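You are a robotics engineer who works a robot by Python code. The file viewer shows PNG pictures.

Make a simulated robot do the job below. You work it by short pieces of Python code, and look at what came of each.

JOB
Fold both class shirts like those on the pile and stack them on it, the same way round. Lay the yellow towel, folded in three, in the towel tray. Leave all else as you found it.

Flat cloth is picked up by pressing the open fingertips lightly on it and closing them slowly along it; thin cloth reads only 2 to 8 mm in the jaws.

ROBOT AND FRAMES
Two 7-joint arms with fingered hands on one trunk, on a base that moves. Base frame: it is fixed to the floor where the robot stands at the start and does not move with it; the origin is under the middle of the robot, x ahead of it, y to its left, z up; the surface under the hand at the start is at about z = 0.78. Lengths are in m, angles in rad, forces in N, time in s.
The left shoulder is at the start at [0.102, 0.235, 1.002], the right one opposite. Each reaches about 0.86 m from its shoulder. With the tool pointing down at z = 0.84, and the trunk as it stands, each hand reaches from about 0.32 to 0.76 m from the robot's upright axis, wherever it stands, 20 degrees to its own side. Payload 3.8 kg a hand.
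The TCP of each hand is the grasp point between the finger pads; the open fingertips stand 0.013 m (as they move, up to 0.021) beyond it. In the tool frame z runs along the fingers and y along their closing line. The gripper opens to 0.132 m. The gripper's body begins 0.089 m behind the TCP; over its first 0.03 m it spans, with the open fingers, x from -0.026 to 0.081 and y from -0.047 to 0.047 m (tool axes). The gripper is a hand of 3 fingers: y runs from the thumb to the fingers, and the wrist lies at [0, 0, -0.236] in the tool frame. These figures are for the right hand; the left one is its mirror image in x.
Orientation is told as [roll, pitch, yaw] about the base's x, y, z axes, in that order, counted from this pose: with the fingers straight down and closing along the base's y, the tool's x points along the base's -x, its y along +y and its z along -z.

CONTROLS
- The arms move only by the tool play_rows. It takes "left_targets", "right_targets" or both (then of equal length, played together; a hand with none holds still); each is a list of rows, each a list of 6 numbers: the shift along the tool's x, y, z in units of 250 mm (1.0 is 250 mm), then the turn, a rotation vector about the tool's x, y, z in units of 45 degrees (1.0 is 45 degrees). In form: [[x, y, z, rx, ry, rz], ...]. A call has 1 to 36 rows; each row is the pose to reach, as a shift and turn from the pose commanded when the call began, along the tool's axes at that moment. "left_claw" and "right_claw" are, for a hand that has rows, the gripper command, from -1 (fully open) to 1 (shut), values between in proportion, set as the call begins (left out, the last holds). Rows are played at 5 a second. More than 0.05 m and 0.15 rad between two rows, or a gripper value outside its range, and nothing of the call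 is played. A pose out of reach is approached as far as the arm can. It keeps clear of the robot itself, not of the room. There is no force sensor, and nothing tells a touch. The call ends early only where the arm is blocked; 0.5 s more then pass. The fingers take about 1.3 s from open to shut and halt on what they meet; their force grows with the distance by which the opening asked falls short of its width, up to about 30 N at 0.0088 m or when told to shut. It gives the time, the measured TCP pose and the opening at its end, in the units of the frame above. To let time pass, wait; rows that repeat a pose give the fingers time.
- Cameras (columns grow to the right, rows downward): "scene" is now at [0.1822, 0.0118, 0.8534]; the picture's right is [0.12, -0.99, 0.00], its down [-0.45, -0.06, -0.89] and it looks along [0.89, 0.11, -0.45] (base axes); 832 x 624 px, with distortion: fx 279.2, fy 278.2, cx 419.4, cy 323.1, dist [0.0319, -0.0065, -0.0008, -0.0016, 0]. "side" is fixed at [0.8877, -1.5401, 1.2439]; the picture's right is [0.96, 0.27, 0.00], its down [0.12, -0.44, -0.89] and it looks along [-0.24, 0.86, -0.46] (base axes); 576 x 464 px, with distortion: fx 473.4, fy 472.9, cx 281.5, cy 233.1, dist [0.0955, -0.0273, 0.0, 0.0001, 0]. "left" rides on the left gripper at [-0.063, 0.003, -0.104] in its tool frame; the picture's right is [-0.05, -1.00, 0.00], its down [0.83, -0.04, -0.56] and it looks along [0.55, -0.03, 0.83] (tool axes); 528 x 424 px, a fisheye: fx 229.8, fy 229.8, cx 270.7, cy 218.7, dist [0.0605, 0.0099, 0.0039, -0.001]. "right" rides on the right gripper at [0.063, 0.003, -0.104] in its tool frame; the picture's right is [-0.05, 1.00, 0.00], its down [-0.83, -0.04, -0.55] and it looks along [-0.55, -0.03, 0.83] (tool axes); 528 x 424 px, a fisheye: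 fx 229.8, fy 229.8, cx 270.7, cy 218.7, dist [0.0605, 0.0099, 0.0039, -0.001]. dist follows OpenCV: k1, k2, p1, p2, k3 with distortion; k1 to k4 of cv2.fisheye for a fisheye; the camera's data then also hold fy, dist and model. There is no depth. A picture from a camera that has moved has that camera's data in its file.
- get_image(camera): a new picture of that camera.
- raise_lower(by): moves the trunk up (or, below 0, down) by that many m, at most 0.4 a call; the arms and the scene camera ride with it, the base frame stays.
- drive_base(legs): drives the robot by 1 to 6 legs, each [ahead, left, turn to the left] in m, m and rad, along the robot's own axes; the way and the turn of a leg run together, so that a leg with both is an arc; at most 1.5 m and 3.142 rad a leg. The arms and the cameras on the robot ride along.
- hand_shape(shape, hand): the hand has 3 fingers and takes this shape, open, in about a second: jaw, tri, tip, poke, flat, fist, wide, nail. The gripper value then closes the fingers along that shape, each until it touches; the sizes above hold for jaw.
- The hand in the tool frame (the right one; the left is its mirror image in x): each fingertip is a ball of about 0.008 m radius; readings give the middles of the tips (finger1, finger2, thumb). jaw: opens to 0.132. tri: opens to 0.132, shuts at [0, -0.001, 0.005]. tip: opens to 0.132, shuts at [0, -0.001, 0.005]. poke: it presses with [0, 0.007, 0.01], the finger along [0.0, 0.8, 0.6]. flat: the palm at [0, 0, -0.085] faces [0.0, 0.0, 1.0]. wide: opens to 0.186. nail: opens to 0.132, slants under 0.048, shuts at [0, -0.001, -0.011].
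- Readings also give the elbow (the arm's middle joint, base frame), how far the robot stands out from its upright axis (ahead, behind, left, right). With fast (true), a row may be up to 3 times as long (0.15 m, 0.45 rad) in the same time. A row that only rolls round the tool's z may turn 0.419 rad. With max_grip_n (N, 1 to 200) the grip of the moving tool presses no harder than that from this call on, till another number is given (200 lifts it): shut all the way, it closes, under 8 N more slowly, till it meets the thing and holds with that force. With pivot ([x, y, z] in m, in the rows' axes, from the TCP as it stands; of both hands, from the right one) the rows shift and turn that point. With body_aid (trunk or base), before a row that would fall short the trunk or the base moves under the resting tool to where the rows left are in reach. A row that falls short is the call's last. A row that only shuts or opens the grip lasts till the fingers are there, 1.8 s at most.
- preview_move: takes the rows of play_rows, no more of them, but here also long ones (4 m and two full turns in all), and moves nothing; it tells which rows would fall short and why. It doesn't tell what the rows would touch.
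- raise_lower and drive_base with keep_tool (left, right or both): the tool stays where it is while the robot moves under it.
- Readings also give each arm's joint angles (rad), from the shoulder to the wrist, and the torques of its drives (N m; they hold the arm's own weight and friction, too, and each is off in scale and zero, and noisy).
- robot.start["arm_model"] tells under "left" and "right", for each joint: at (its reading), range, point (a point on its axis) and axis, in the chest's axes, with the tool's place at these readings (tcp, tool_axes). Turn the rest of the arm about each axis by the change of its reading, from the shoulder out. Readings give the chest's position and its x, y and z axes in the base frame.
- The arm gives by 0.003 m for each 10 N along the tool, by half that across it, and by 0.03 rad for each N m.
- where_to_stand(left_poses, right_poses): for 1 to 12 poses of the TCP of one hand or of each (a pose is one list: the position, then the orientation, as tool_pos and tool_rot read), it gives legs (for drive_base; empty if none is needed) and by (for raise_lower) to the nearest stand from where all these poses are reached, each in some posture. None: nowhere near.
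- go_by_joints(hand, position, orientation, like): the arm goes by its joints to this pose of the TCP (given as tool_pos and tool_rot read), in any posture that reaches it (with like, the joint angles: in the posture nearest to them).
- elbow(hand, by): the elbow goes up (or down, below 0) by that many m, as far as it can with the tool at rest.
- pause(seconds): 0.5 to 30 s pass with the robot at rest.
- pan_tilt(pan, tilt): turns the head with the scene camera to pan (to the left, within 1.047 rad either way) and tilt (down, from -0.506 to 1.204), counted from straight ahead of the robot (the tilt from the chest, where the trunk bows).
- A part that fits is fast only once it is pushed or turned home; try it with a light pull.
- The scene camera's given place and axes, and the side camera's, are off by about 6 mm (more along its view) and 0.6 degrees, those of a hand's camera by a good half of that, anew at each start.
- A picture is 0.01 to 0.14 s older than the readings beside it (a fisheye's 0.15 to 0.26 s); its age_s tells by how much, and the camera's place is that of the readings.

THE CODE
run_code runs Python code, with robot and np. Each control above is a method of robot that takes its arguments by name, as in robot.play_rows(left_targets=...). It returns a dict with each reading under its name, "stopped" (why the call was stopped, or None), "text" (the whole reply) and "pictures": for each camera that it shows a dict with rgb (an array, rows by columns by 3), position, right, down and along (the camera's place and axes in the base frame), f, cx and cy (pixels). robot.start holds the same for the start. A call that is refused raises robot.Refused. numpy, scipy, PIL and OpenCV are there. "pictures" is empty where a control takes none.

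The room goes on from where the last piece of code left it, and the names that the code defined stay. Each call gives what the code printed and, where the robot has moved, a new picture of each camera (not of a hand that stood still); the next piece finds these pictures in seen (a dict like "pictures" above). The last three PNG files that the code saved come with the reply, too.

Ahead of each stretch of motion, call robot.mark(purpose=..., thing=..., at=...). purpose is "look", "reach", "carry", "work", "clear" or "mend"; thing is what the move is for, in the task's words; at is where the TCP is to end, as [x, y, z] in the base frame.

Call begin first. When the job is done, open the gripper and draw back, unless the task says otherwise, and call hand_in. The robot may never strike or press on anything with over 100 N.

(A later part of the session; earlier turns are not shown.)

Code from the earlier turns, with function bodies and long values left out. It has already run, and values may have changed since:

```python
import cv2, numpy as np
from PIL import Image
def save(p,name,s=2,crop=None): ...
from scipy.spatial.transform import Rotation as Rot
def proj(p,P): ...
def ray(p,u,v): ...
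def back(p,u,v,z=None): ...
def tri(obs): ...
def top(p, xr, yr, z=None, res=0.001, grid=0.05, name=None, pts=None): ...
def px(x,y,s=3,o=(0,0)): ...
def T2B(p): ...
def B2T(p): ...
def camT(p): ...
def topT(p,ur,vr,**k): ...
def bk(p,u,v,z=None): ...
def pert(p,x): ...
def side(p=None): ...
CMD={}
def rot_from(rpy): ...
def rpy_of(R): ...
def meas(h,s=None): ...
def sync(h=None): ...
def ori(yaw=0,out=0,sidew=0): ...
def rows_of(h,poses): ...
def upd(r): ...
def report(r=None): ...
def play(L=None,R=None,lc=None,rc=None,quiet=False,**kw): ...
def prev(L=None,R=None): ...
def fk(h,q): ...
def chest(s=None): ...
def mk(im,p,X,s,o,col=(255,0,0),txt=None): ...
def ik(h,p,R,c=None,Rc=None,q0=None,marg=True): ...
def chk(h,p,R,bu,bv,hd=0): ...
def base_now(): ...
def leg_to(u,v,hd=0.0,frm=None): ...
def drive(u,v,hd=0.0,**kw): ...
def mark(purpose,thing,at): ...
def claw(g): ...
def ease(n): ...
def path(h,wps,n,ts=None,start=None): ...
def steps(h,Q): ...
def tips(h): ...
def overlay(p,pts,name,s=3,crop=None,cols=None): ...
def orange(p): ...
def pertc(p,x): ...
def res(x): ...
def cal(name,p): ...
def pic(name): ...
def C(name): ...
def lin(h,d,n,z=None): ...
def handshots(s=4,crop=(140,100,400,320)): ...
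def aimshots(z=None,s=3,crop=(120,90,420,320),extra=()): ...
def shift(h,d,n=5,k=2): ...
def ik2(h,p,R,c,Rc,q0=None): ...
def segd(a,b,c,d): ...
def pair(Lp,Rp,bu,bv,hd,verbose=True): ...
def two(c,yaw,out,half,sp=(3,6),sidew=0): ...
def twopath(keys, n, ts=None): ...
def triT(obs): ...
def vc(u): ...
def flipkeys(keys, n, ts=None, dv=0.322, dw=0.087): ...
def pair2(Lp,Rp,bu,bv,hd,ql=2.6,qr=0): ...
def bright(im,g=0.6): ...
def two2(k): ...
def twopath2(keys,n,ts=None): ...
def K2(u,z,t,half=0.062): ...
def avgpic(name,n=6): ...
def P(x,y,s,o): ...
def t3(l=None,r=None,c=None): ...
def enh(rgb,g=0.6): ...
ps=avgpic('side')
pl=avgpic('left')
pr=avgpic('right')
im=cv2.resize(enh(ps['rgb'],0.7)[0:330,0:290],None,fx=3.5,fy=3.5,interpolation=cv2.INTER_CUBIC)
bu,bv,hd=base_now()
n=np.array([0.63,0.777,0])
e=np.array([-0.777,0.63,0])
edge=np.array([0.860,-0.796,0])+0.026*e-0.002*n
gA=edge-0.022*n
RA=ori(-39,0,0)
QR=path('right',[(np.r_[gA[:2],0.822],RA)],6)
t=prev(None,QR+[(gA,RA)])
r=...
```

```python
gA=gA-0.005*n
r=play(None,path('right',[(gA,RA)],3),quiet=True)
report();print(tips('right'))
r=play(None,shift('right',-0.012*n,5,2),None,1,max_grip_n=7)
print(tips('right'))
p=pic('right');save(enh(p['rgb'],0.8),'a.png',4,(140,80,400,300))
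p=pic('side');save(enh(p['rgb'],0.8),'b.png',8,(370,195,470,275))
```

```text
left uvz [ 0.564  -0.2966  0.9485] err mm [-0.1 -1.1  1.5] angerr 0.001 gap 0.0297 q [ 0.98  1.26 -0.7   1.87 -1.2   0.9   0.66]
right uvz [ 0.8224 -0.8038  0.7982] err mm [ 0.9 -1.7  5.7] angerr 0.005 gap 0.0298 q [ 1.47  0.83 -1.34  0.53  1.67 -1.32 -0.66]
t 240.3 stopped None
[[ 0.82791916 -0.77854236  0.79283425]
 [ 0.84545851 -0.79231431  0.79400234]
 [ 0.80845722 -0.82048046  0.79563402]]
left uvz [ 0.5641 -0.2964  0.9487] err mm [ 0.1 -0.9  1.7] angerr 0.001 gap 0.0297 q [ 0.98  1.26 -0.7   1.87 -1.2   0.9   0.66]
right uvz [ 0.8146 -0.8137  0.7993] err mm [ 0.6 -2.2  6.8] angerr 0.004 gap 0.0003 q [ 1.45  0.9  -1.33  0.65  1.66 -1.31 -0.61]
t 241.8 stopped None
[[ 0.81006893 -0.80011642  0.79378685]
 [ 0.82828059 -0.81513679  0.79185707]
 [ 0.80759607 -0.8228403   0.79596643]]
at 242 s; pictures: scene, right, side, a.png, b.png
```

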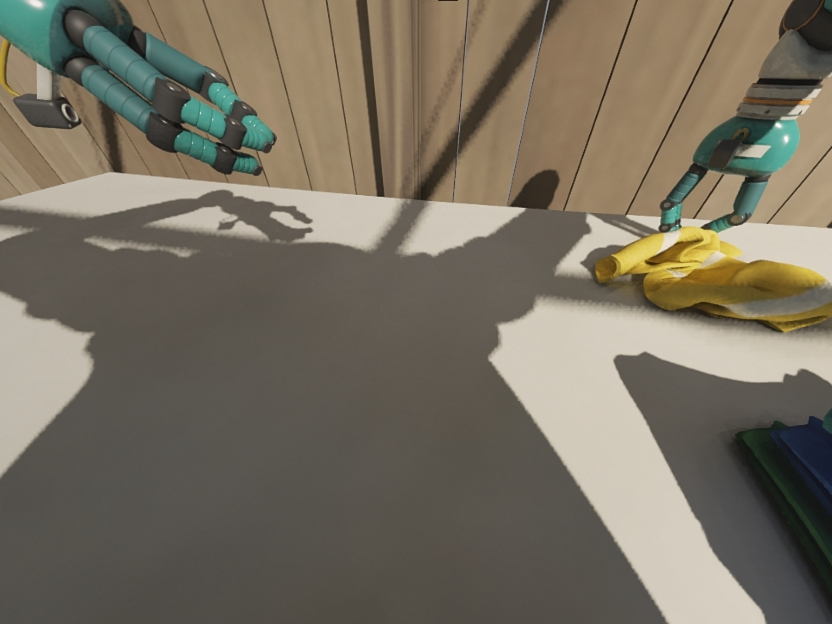

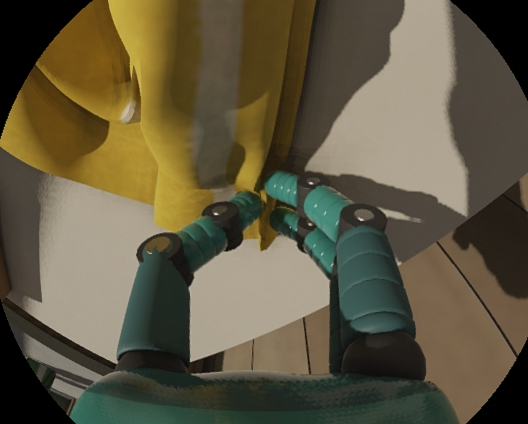

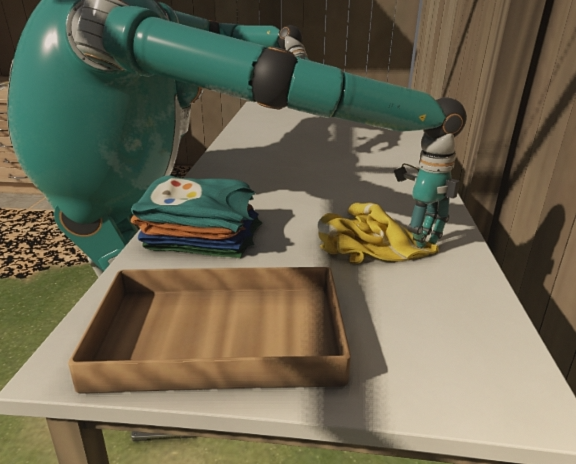

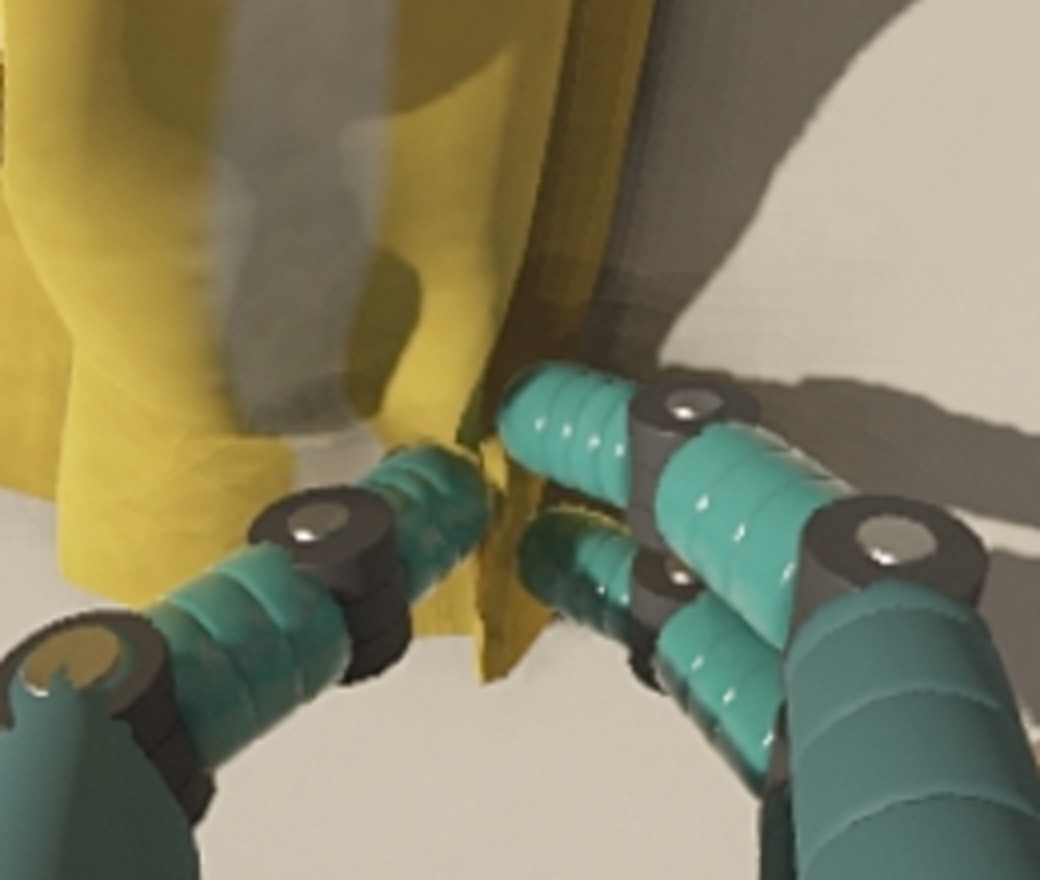

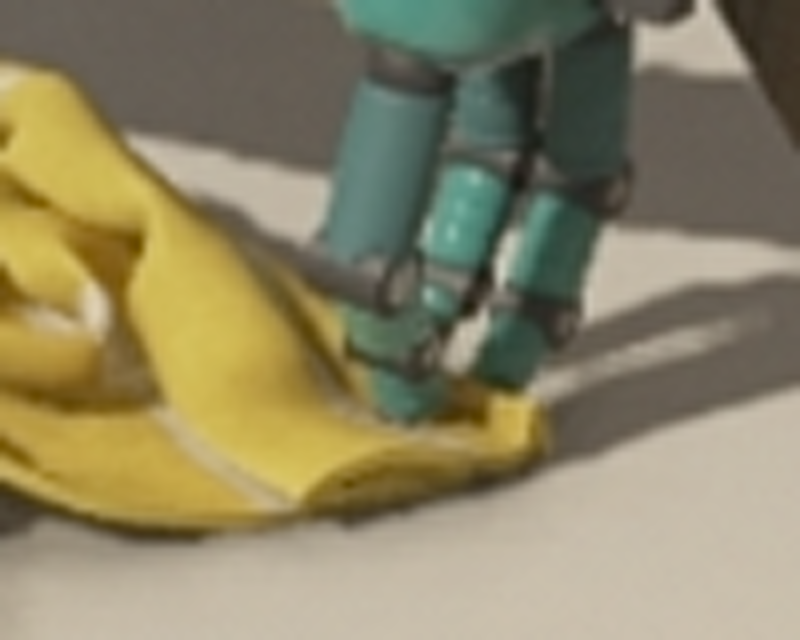

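```python
mark('work','yellow towel',[0.63,-0.53,1.25])
p0,_=CMD['right']
QR=[(p0+[0,0,0.002],RA),(p0+[0,0,0.005],RA)]+path('right',[(p0+[-0.002,0,0.025],RA),([0.795,-0.795,0.865],ori(-36,6,0))],5,start=(p0+[0,0,0.005],RA))
r=play(None,QR,None,1,max_grip_n=20)
print(tips('right'))
p=pic('right');save(enh(p['rgb'],0.8),'a.png',4,(140,80,400,300))
```

```text
left uvz [ 0.5643 -0.2959  0.949 ] err mm [ 0.2 -0.3  2. ] angerr 0.004 gap 0.0297 q [ 0.98  1.26 -0.7   1.87 -1.2   0.9   0.67]
right uvz [ 0.7954 -0.7958  0.8652] err mm [ 0.4 -0.8  0.2] angerr 0.005 gap 0.0002 q [ 1.52  1.16 -1.36  1.16  1.62 -1.28 -0.37]
t 243.7 stopped None
[[ 0.78850296 -0.78538434  0.85890072]
 [ 0.80867158 -0.79871342  0.86050464]
 [ 0.78955021 -0.80423361  0.86116089]]
at 244 s; pictures: scene, right, side, a.png
```

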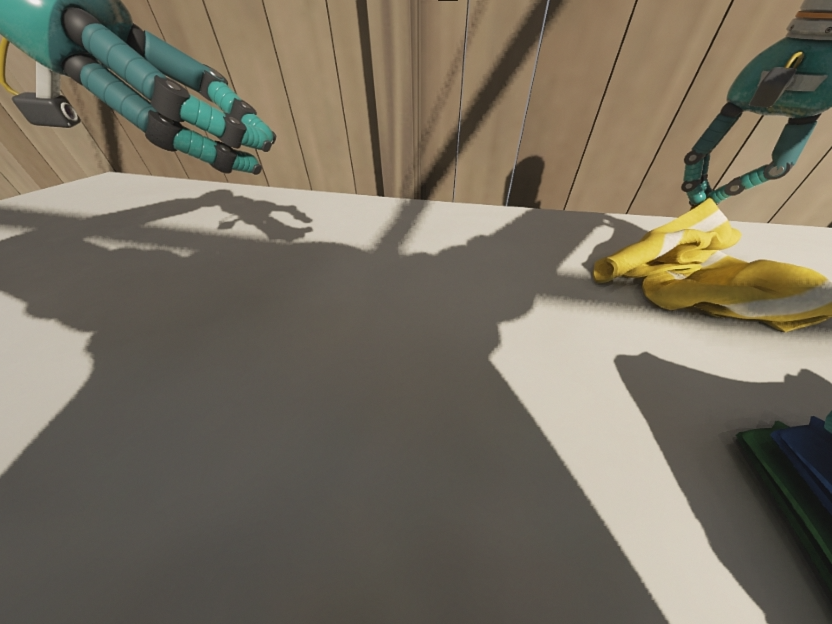

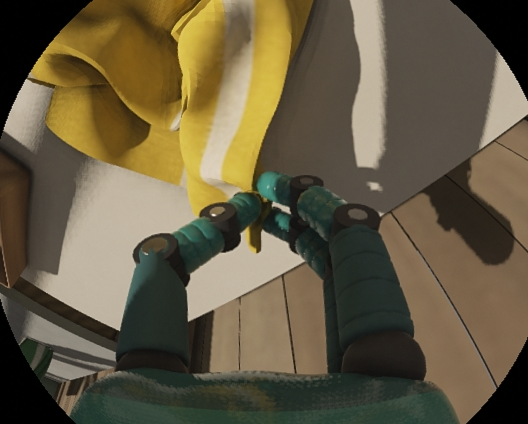

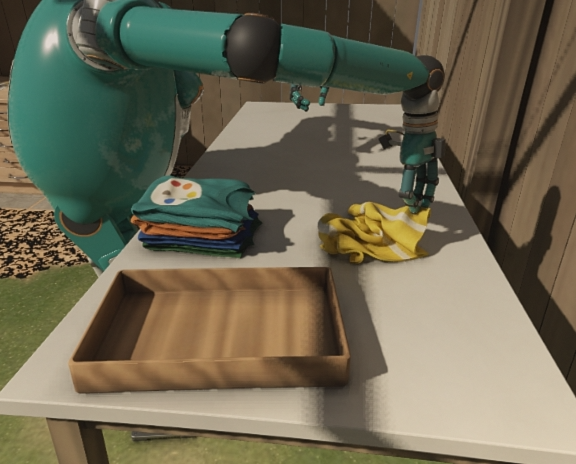

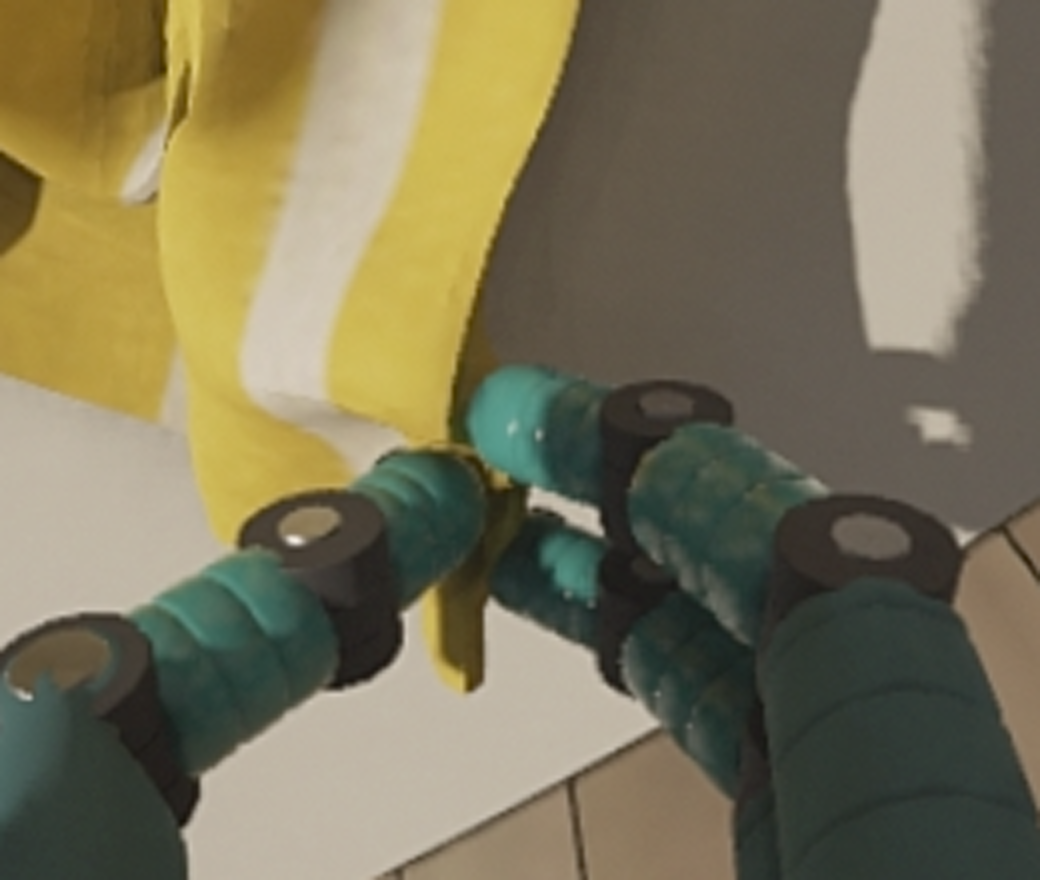

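```python
def oriR(yaw=0,out=0,sidew=0,hd=None):
    hd=np.degrees(base_now()[2]) if hd is None else hd
    return Rot.from_euler('z',np.radians(hd)).as_matrix()@ori(yaw,out,sidew)
top=np.array([0.625,-0.505,1.285]);Rt=oriR(-90,35,8)
QR=path('right',[([0.765,-0.76,1.0],oriR(-60,16,0)),([0.69,-0.63,1.185],oriR(-78,30,4)),(top,Rt)],19)
bu,bv,hd=base_now();chk('right',top,Rt,bu,bv,np.degrees(hd))
t=prev(None,QR);print(steps('right',QR),t[:200])
if t.startswith('every'):
    mark('work','yellow towel',top)
    r=play(None,QR)
    mark('look','yellow towel',top)
    r=upd(robot.pan_tilt(pan=0.0,tilt=0.15))
```

```text
right [ 0.625 -0.505  1.285] ep 0.000 er 0.00 q [ 2.4   1.04 -1.27  1.68  1.7  -1.57  1.27] minmarg j6 0.44 elbow [ 0.47 -0.84  1.37]
(np.float64(0.0397), 0.069) every row is in reach
right fingertips at the last pose, as now bent (base frame): [[0.701, -0.385, 1.286], [0.71, -0.407, 1.282], [0.692, -0.401, 1.278]]
left uvz [ 0.5643 -0.2959  0.9488] err mm [ 0.2 -0.4  1.8] angerr 0.003 gap 0.0297 q [ 0.98  1.26 -0.7   1.87 -1.2   0.9   0.67]
right uvz [ 0.6242 -0.5069  1.2863] err mm [-0.8 -1.9  1.3] angerr 0.005 gap 0.0002 q [ 2.29  1.   -1.1   1.68  1.62 -1.67  1.27]
t 248.0 stopped None
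at 250 s; pictures: scene, right, side
```

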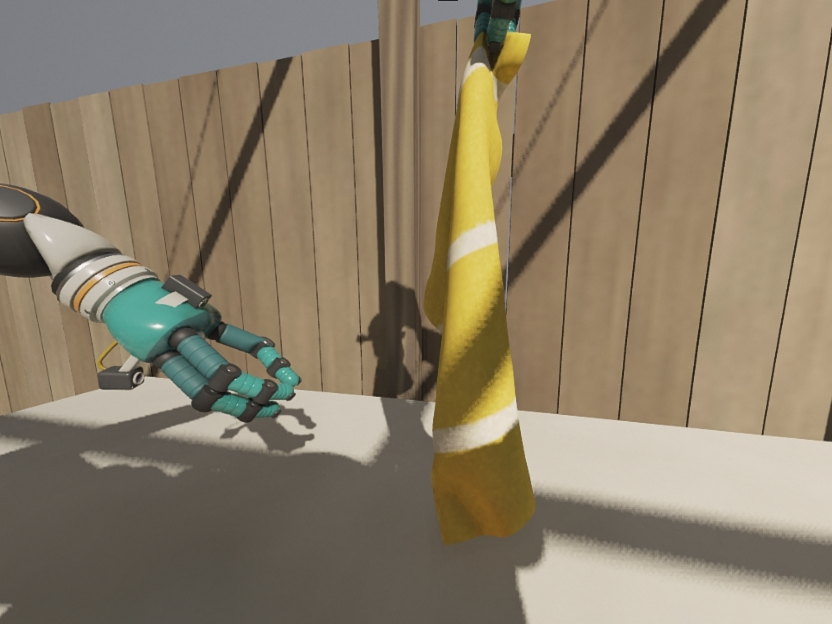

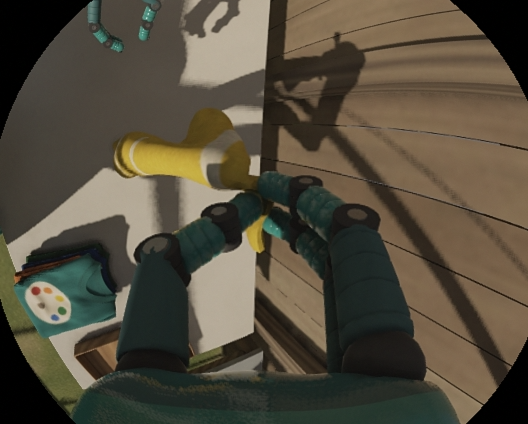

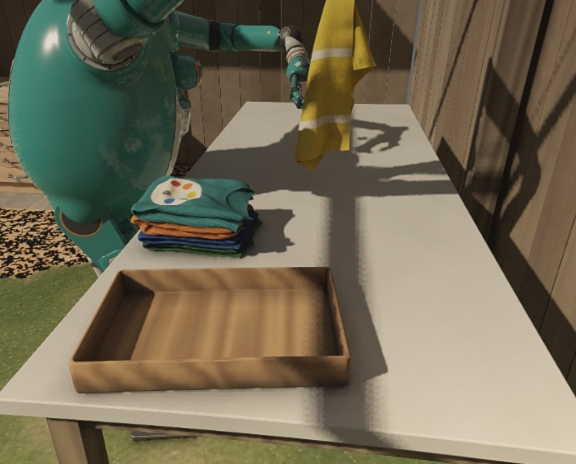

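```python
ps=avgpic('side',3);pl=avgpic('left',3);pr=avgpic('right',3);pc=avgpic('scene',3)
save(enh(ps['rgb'],0.75),'a.png',6,(270,0,410,180))
save(enh(pl['rgb'],0.75),'b.png',2.5)
save(enh(pr['rgb'],0.75),'c.png',6,(100,80,300,260))
```

```text
at 254 s; pictures: a.png, b.png, c.png
```

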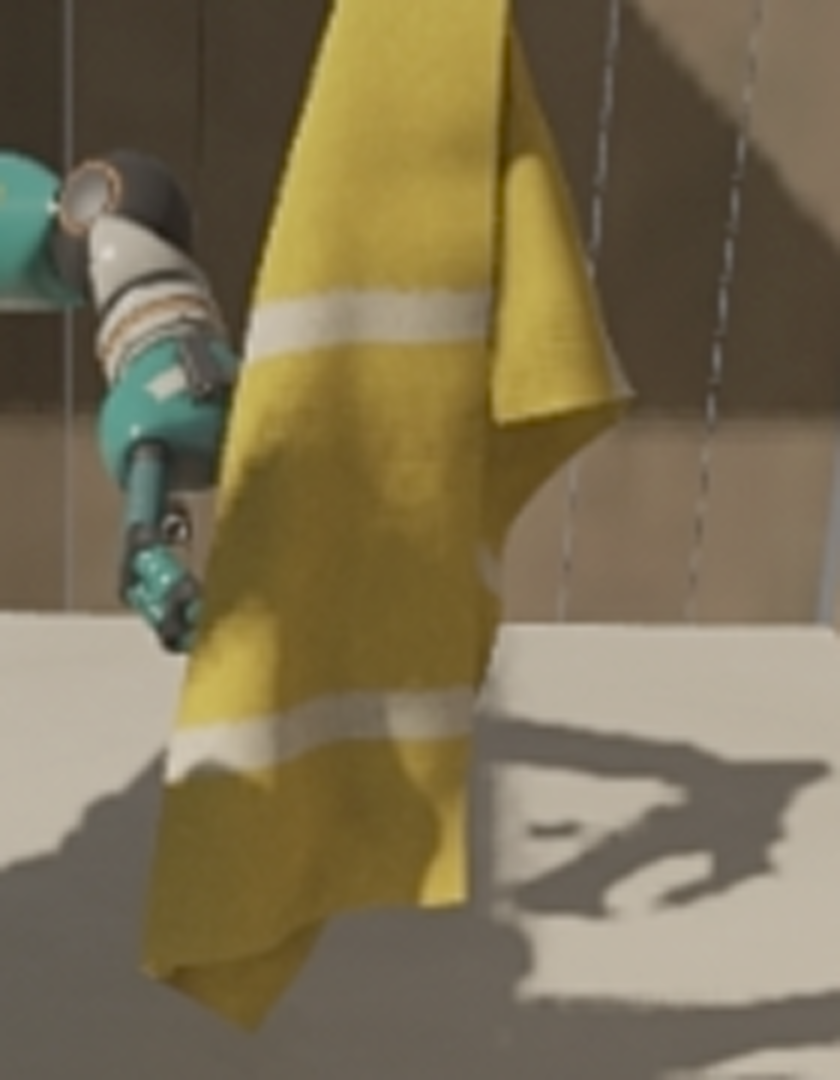

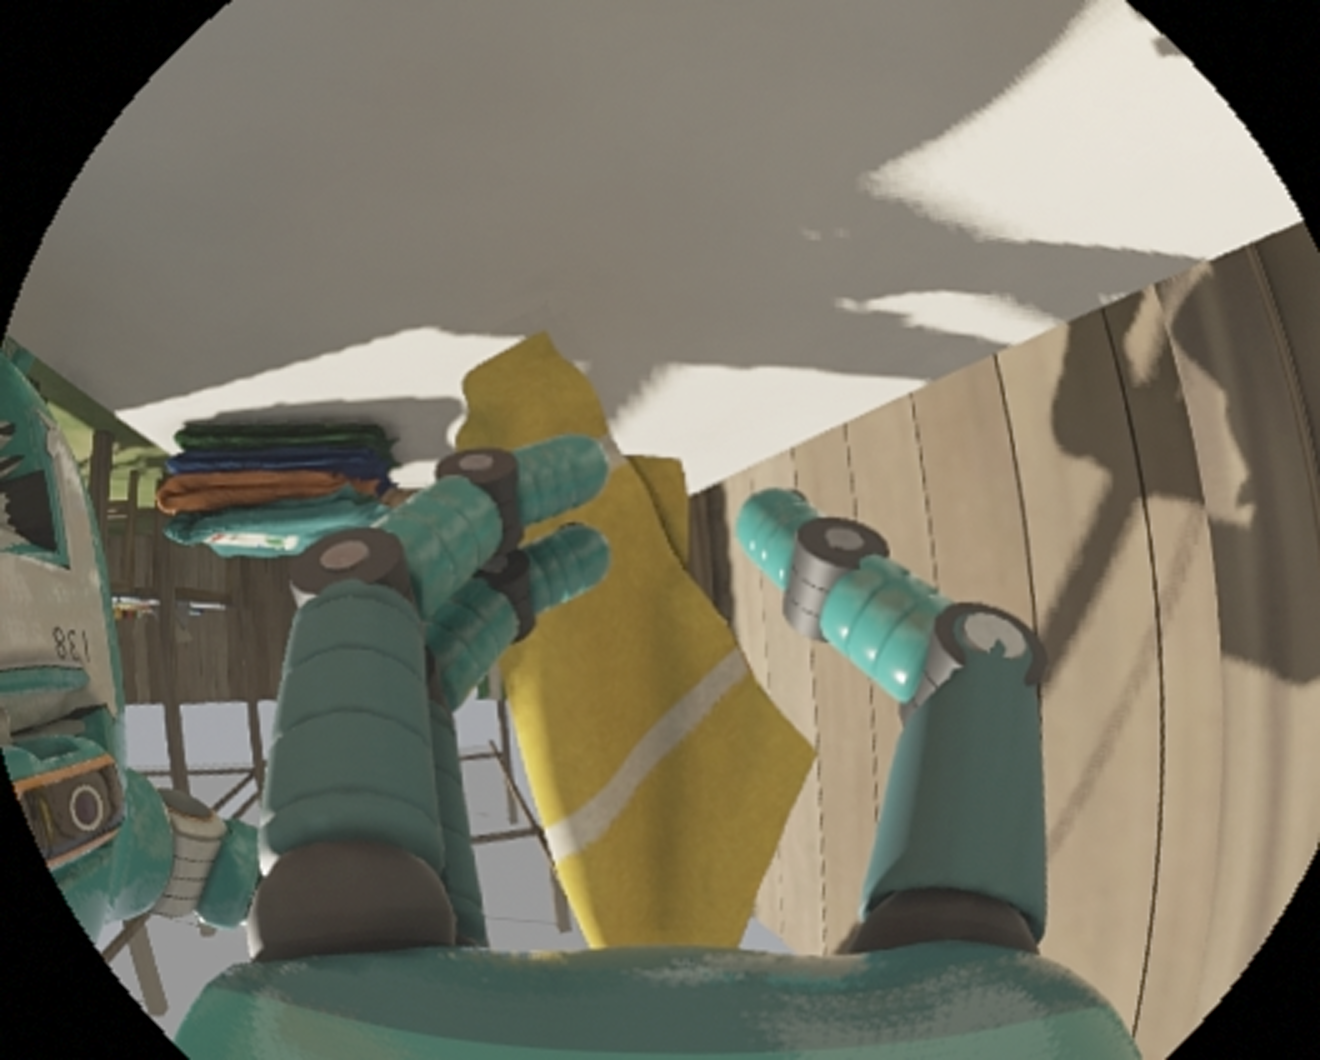

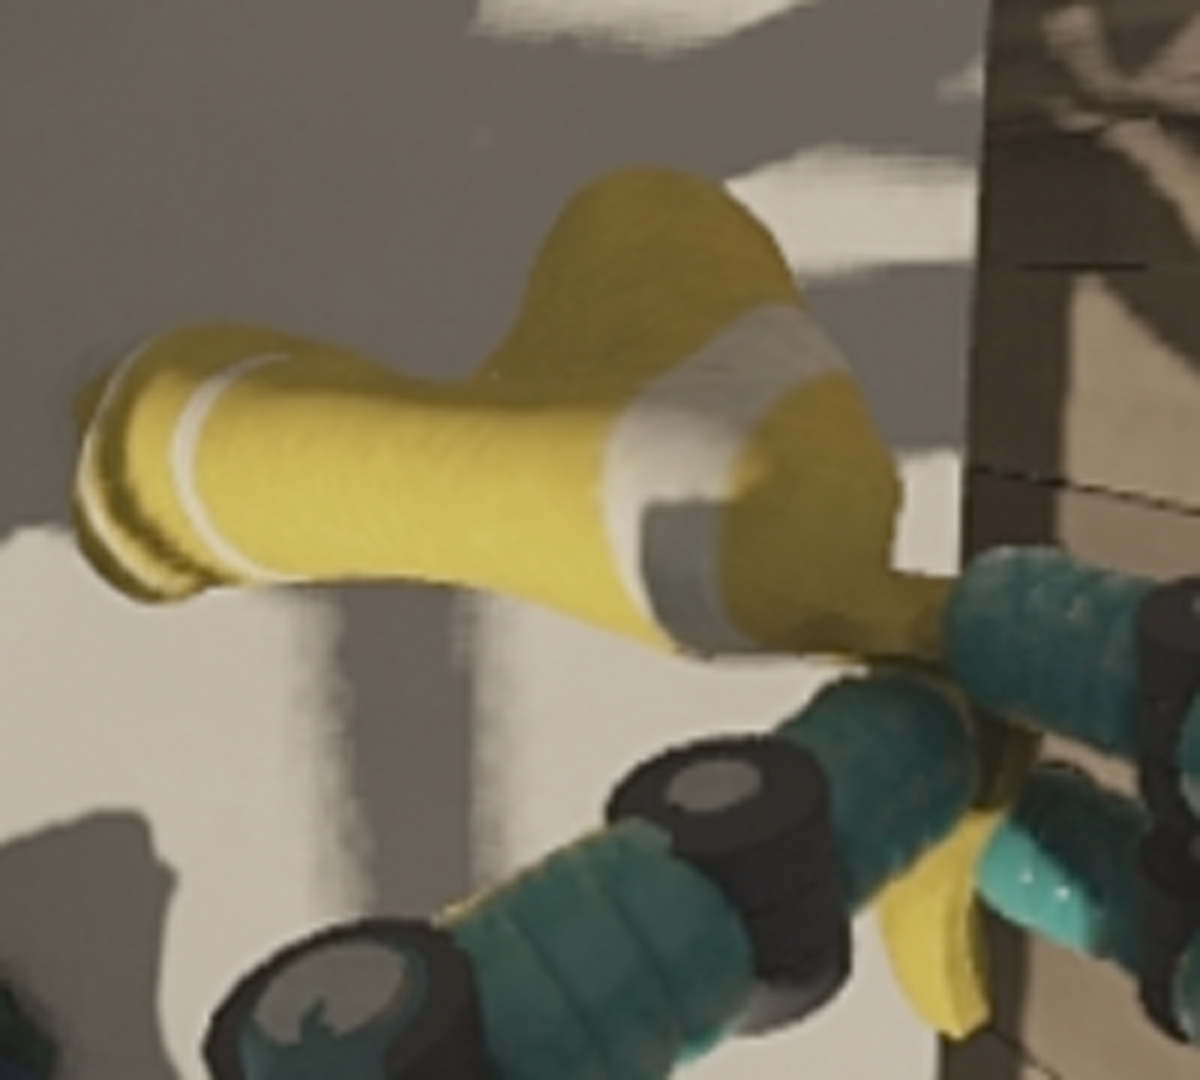

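```python
save(enh(pc['rgb'],0.8),'a.png',4,(380,10,580,350))
oS=(270,0)
sp=lambda x,y:(ps,*P(x,y,6,oS)); lp=lambda x,y:(pl,*P(x,y,2.5,(0,0)))
print('stripe pt',triT([sp(635,395),lp(818,750)]))
print('D',triT([sp(467,903),lp(682,460)]))
print('C',triT([sp(252,1033),lp(545,332),(pc,444,544)]))
print('mid stripe on B edge',triT([sp(500,590),lp(742,660)]))
for v in (-0.45,-0.47,-0.49,-0.51,-0.53):
    # point on the side ray for B at given v
    a=bk(ps,*P(497,420,6,oS),1.1);b=bk(ps,*P(497,420,6,oS),1.0);t=(v-a[1])/(b[1]-a[1]);X=a+t*(b-a);print(X.round(3), np.round(np.linalg.norm(X-triT([sp(635,395),lp(818,750)])[0]),3))
```

```text
stripe pt (array([ 0.7166, -0.4565,  1.0674]), [[0.4, 3.1], [-0.2, 4.8]])
D (array([ 0.6634, -0.4971,  0.8788]), [[-0.2, 0.1], [0.3, 0.2]])
C (array([ 0.5712, -0.4725,  0.8071]), [[-1.3, 0.5], [-1.9, -3.8], [2.3, -11.1]])
mid stripe on B edge (array([ 0.6687, -0.4541,  0.9991]), [[0.1, -0.4], [-0.2, -0.6]])
[ 0.662 -0.45   1.063] 0.055
[ 0.661 -0.47   1.066] 0.057
[ 0.661 -0.49   1.069] 0.065
[ 0.66  -0.51   1.072] 0.078
[ 0.66  -0.53   1.075] 0.093
at 254 s; pictures: a.png
```

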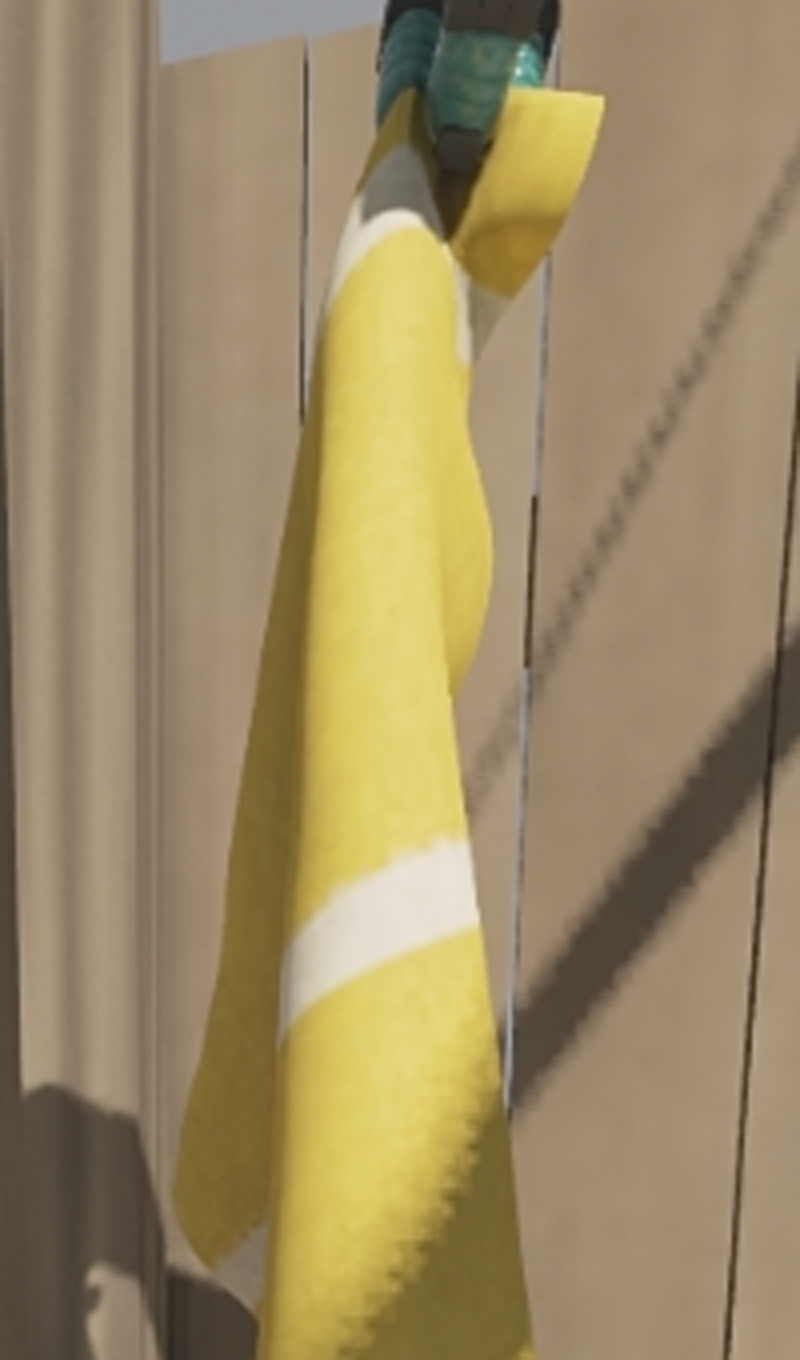

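```python
bu,bv,hd=base_now();hdd=np.degrees(hd)
Rz=lambda a:Rot.from_euler('z',np.radians(a)).as_matrix()
for nm,R1 in (('rigid80',Rz(80)@Rt),('a',oriR(-10,20,28)),('b',oriR(-10,28,22)),('c',oriR(-10,12,35))):
    print(nm,R1[:,2].round(2),np.degrees(Rot.from_matrix(R1.T@Rz(80)@Rt).magnitude()).round(0));chk('right',np.array([0.60,-0.50,1.29]),R1,bu,bv,hdd)
for sw in (-50,-60):
    chk('left',np.array([0.60,-0.465,0.90]),Rz(20)@ori(90,0,sw),bu,bv,hdd)
# spread poses, base square at (0.02,-0.36)
for z,u,t in ((1.12,0.62,25),(0.95,0.48,30),(0.805,0.36,35)):
    print(z);pair((np.array([u,-0.165,z]),ori(90,t,0)),(np.array([u,-0.555,z]),ori(90,t,25)),0.0,-0.36,0)
```

```text
rigid80 [-0.15  0.57 -0.81] 0.0
right [ 0.6  -0.5   1.29] ep 0.000 er 0.00 q [ 2.11  1.   -0.97  1.28  2.22 -1.66 -0.31] minmarg j6 0.35 elbow [ 0.51 -0.84  1.31]
a [ 0.23  0.51 -0.83] 22.0
right [ 0.6  -0.5   1.29] ep 0.000 er 0.00 q [ 2.21  1.11 -1.04  1.61  1.96 -1.49 -0.14] minmarg j6 0.51 elbow [ 0.49 -0.87  1.33]
b [ 0.38  0.43 -0.82] 32.0
right [ 0.6  -0.5   1.29] ep 0.000 er 0.00 q [ 2.29  1.11 -1.11  1.7   1.83 -1.5  -0.06] minmarg j6 0.51 elbow [ 0.48 -0.87  1.35]
c [ 0.07  0.59 -0.8 ] 13.0
right [ 0.6  -0.5   1.29] ep 0.000 er 0.00 q [ 2.1   1.1  -0.95  1.52  2.07 -1.5  -0.22] minmarg j6 0.50 elbow [ 0.5  -0.87  1.31]
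left [ 0.6   -0.465  0.9  ] ep 0.000 er 0.00 q [ 1.35  0.91 -1.17  1.76 -1.4   0.68  1.03] minmarg j4 0.75 elbow [ 0.33 -0.08  1.09]
left [ 0.6   -0.465  0.9  ] ep 0.000 er 0.00 q [ 1.21  0.91 -1.09  1.75 -1.24  0.58  0.78] minmarg j4 0.77 elbow [ 0.31 -0.08  1.05]
1.12
   ep 0.000 0.000 marg L j6 0.46 R j6 0.65 arms 0.426 head 0.282
0.95
   ep 0.000 0.000 marg L j4 0.22 R j4 0.23 arms 0.425 head 0.281
0.805
   ep 0.016 0.000 marg L j4 0.01 R j4 0.01 arms 0.422 head 0.215
at 254 s; pictures: none, as the robot has not moved
```

```python
R1=Rz(80)@Rt; top1=np.array([0.60,-0.505,1.295])
QR=path('right',[(top1,R1)],13)
t=prev(None,QR);print(steps('right',QR),t[:100])
if t.startswith('every'):
    mark('work','yellow towel',top1)
    r=play(None,QR)
    import time
    for i in range(4):
        p=pic('scene'); m=(p['rgb'][...,0].astype(int)-p['rgb'][...,2]>85)&(p['rgb'][...,1].astype(int)-p['rgb'][...,2]>65); m[:400]=0
        ys,xs=np.nonzero(m);print(xs.min(),xs.max(),ys.max(),xs.mean().round(1)); time.sleep(0.4)
    ps=pic('side');pl=pic('left');pc=pic('scene')
    save(enh(ps['rgb'],0.75),'a.png',6,(250,0,390,180));save(enh(pl['rgb'],0.75),'b.png',2.5);save(enh(pc['rgb'],0.75),'c.png',3,(330,200,600,580))
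```

```text
(np.float64(0.0027), 0.142) every row is in reach
right fingertips at the last pose, as now bent (base frame): [[0.66, -0.399, 1
left uvz [ 0.5643 -0.2959  0.9489] err mm [ 0.2 -0.4  1.9] angerr 0.004 gap 0.0297 q [ 0.98  1.26 -0.7   1.87 -1.2   0.9   0.66]
right uvz [ 0.5998 -0.507   1.2953] err mm [-0.2 -2.   0.3] angerr 0.005 gap 0.0002 q [ 2.03  0.96 -0.78  1.27  2.12 -1.74 -0.26]
t 257.5 stopped None
438 577 529 490.4
433 554 455 487.5
435 568 521 488.4
434 554 452 489.4
at 262 s; pictures: scene, right, side, a.png, b.png, c.png
```

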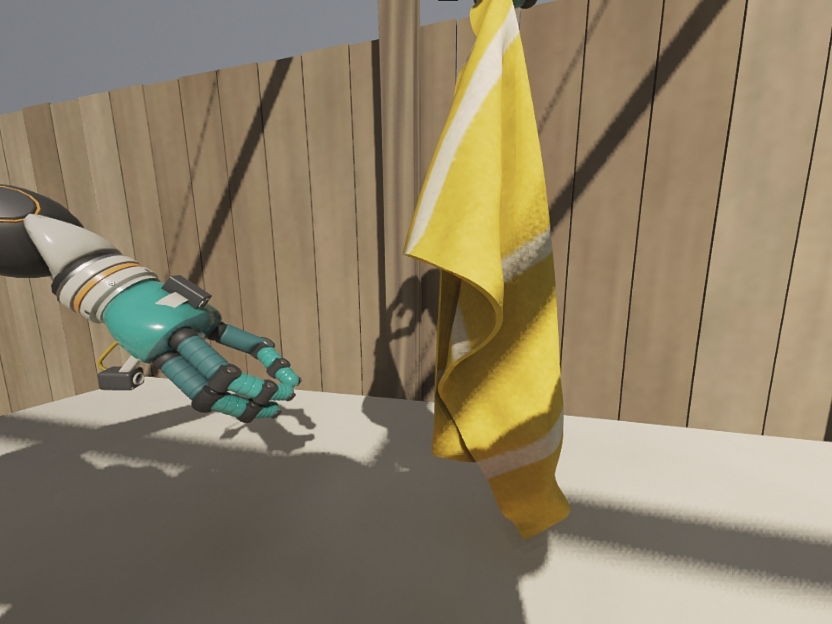

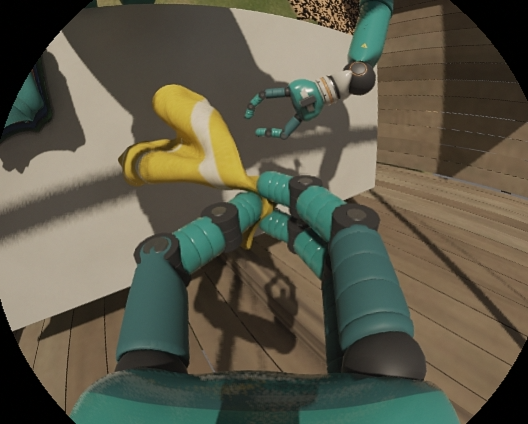

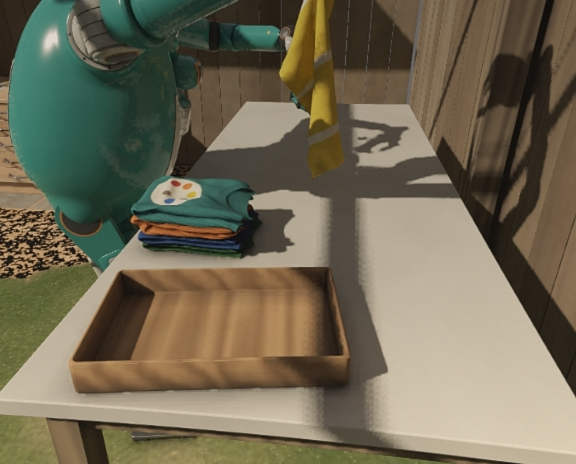

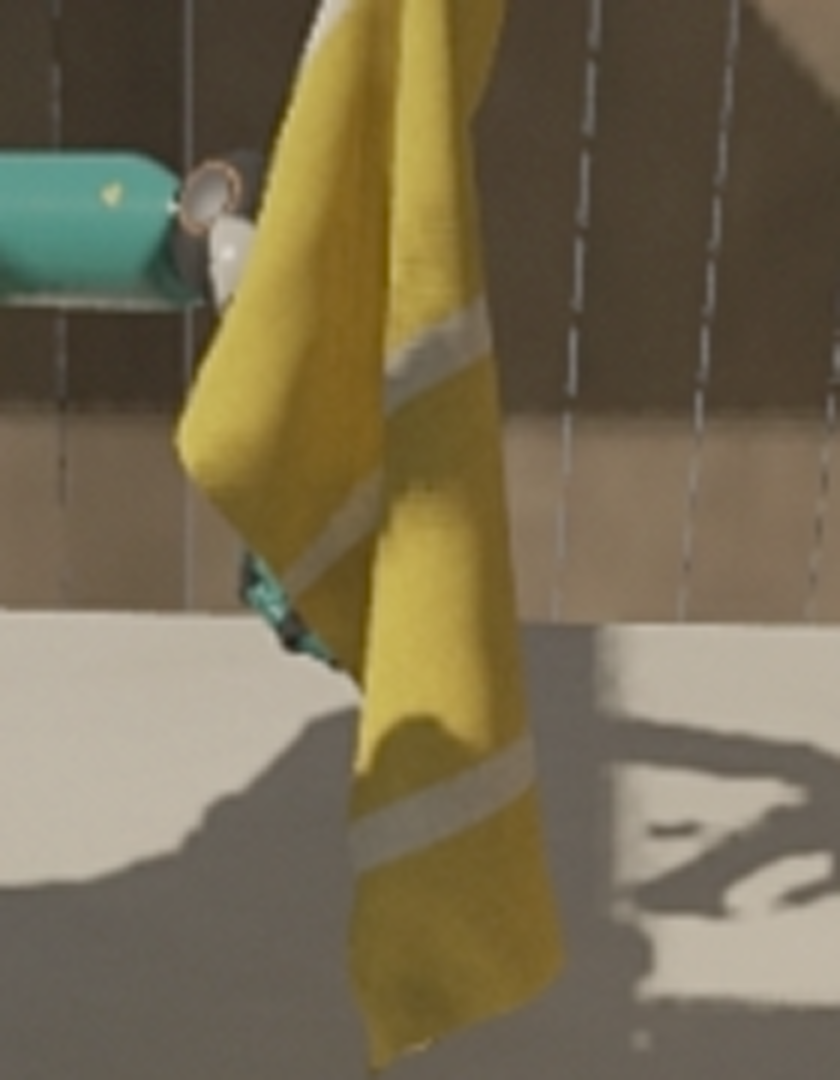

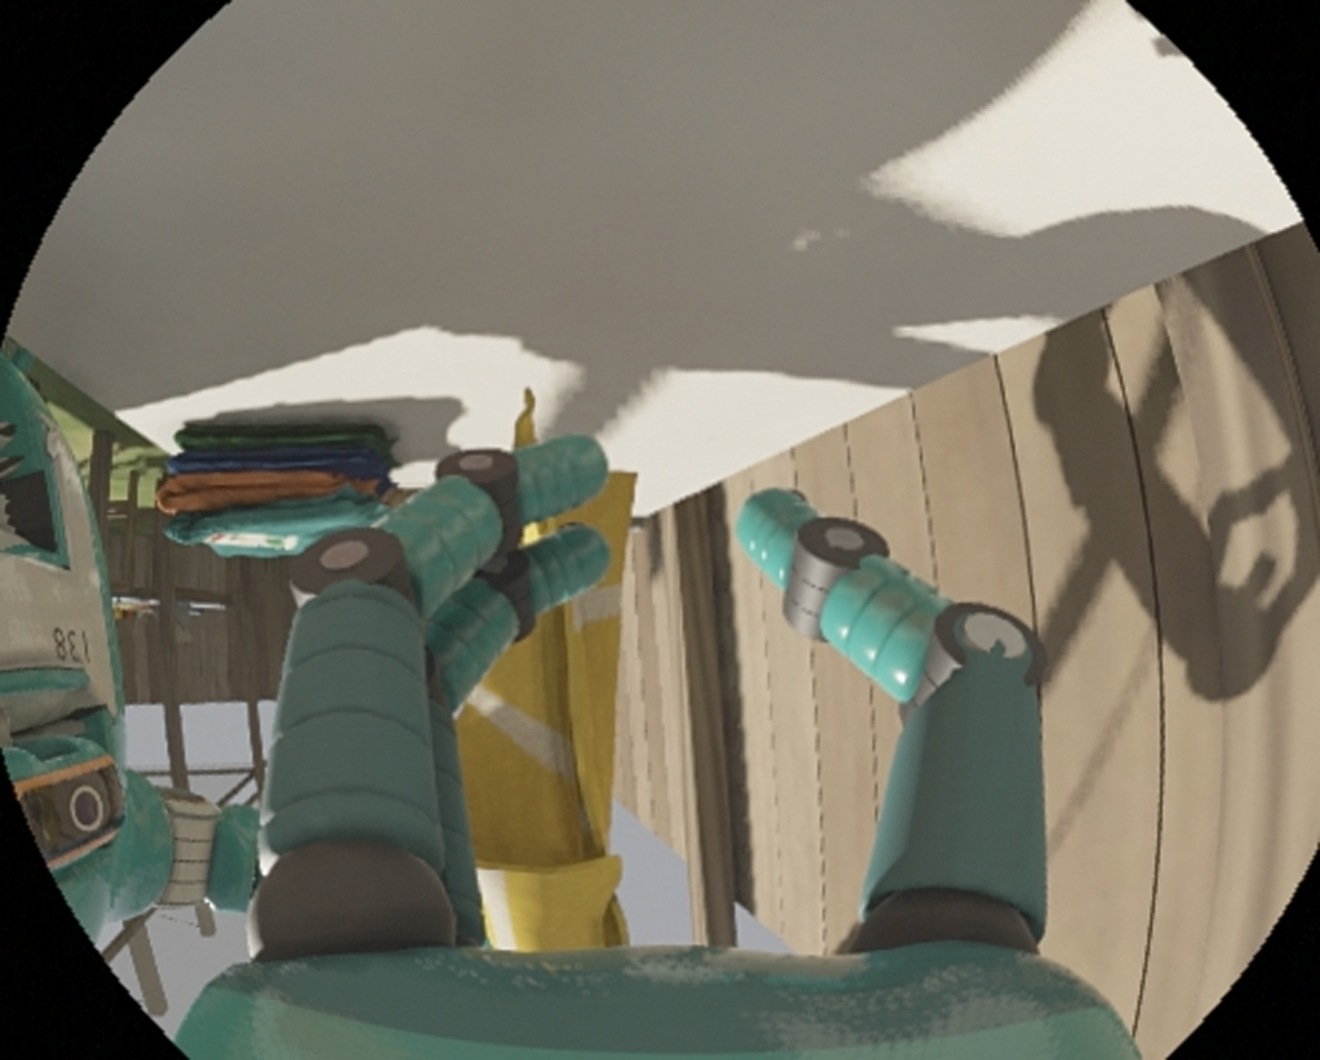

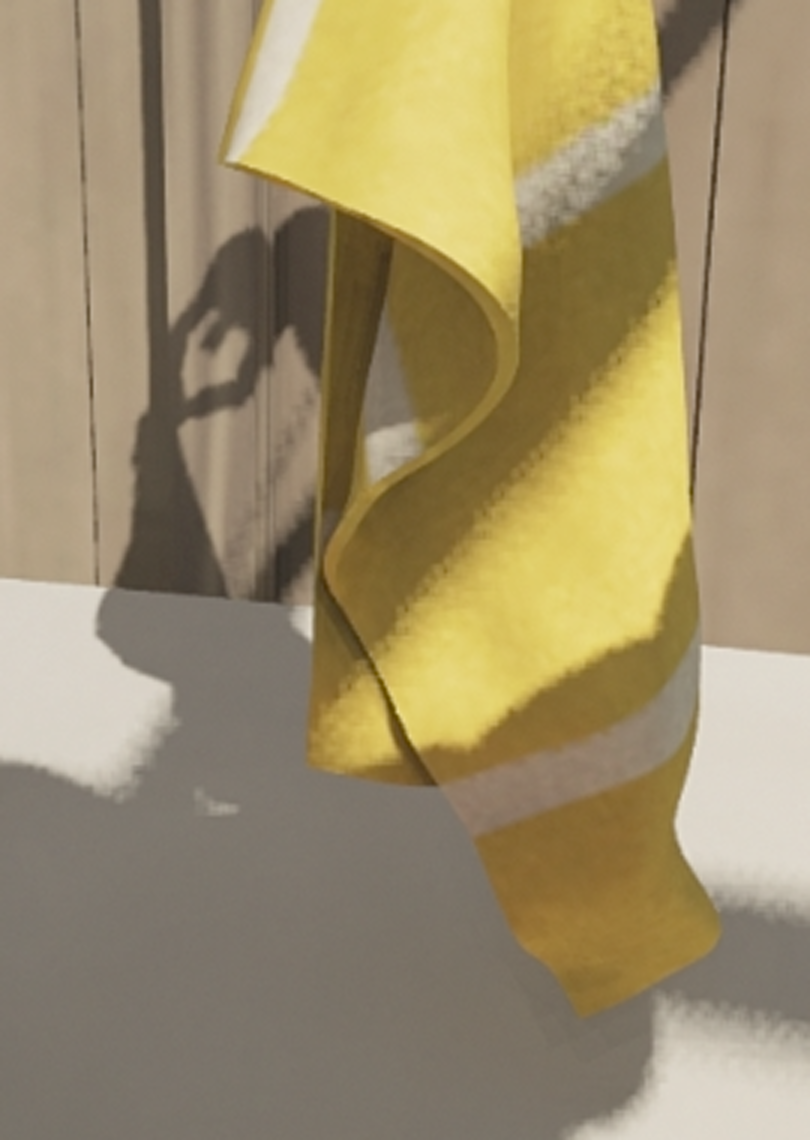

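```python
ims=[];PL=[];PC=[]
for i in range(3):
    pl=pic('left');pc=pic('scene');PL.append(pl);PC.append(pc)
    a=cv2.resize(enh(pl['rgb'],0.75)[140:290,190:290],None,fx=4,fy=4,interpolation=cv2.INTER_CUBIC)
    b=cv2.resize(enh(pc['rgb'],0.75)[340:490,410:510],None,fx=4,fy=4,interpolation=cv2.INTER_CUBIC)
    ims.append(np.vstack([a,b]))
Image.fromarray(np.hstack(ims)).save('a.png')
ps=pic('side')
print('D',triT([(pl,254.3,189.3),(pc,432.5,455.5)]))
print('stripe on AD',triT([(pl,247.5,241),(pc,435,377)]))
print('C',triT([(pl,211.3,155),(pc,524.5,539),(ps,312,179)]))
```

```text
D (array([ 0.6064, -0.4532,  0.8854]), [[-7.5, -10.6], [1.6, -16.5]])
stripe on AD (array([ 0.6015, -0.4546,  0.9619]), [[-0.9, -2.0], [-0.1, -2.6]])
C (array([ 0.5779, -0.547 ,  0.8156]), [[0.1, -0.5], [-0.3, -3.4], [-0.8, 0.4]])
at 262 s; pictures: a.png
```

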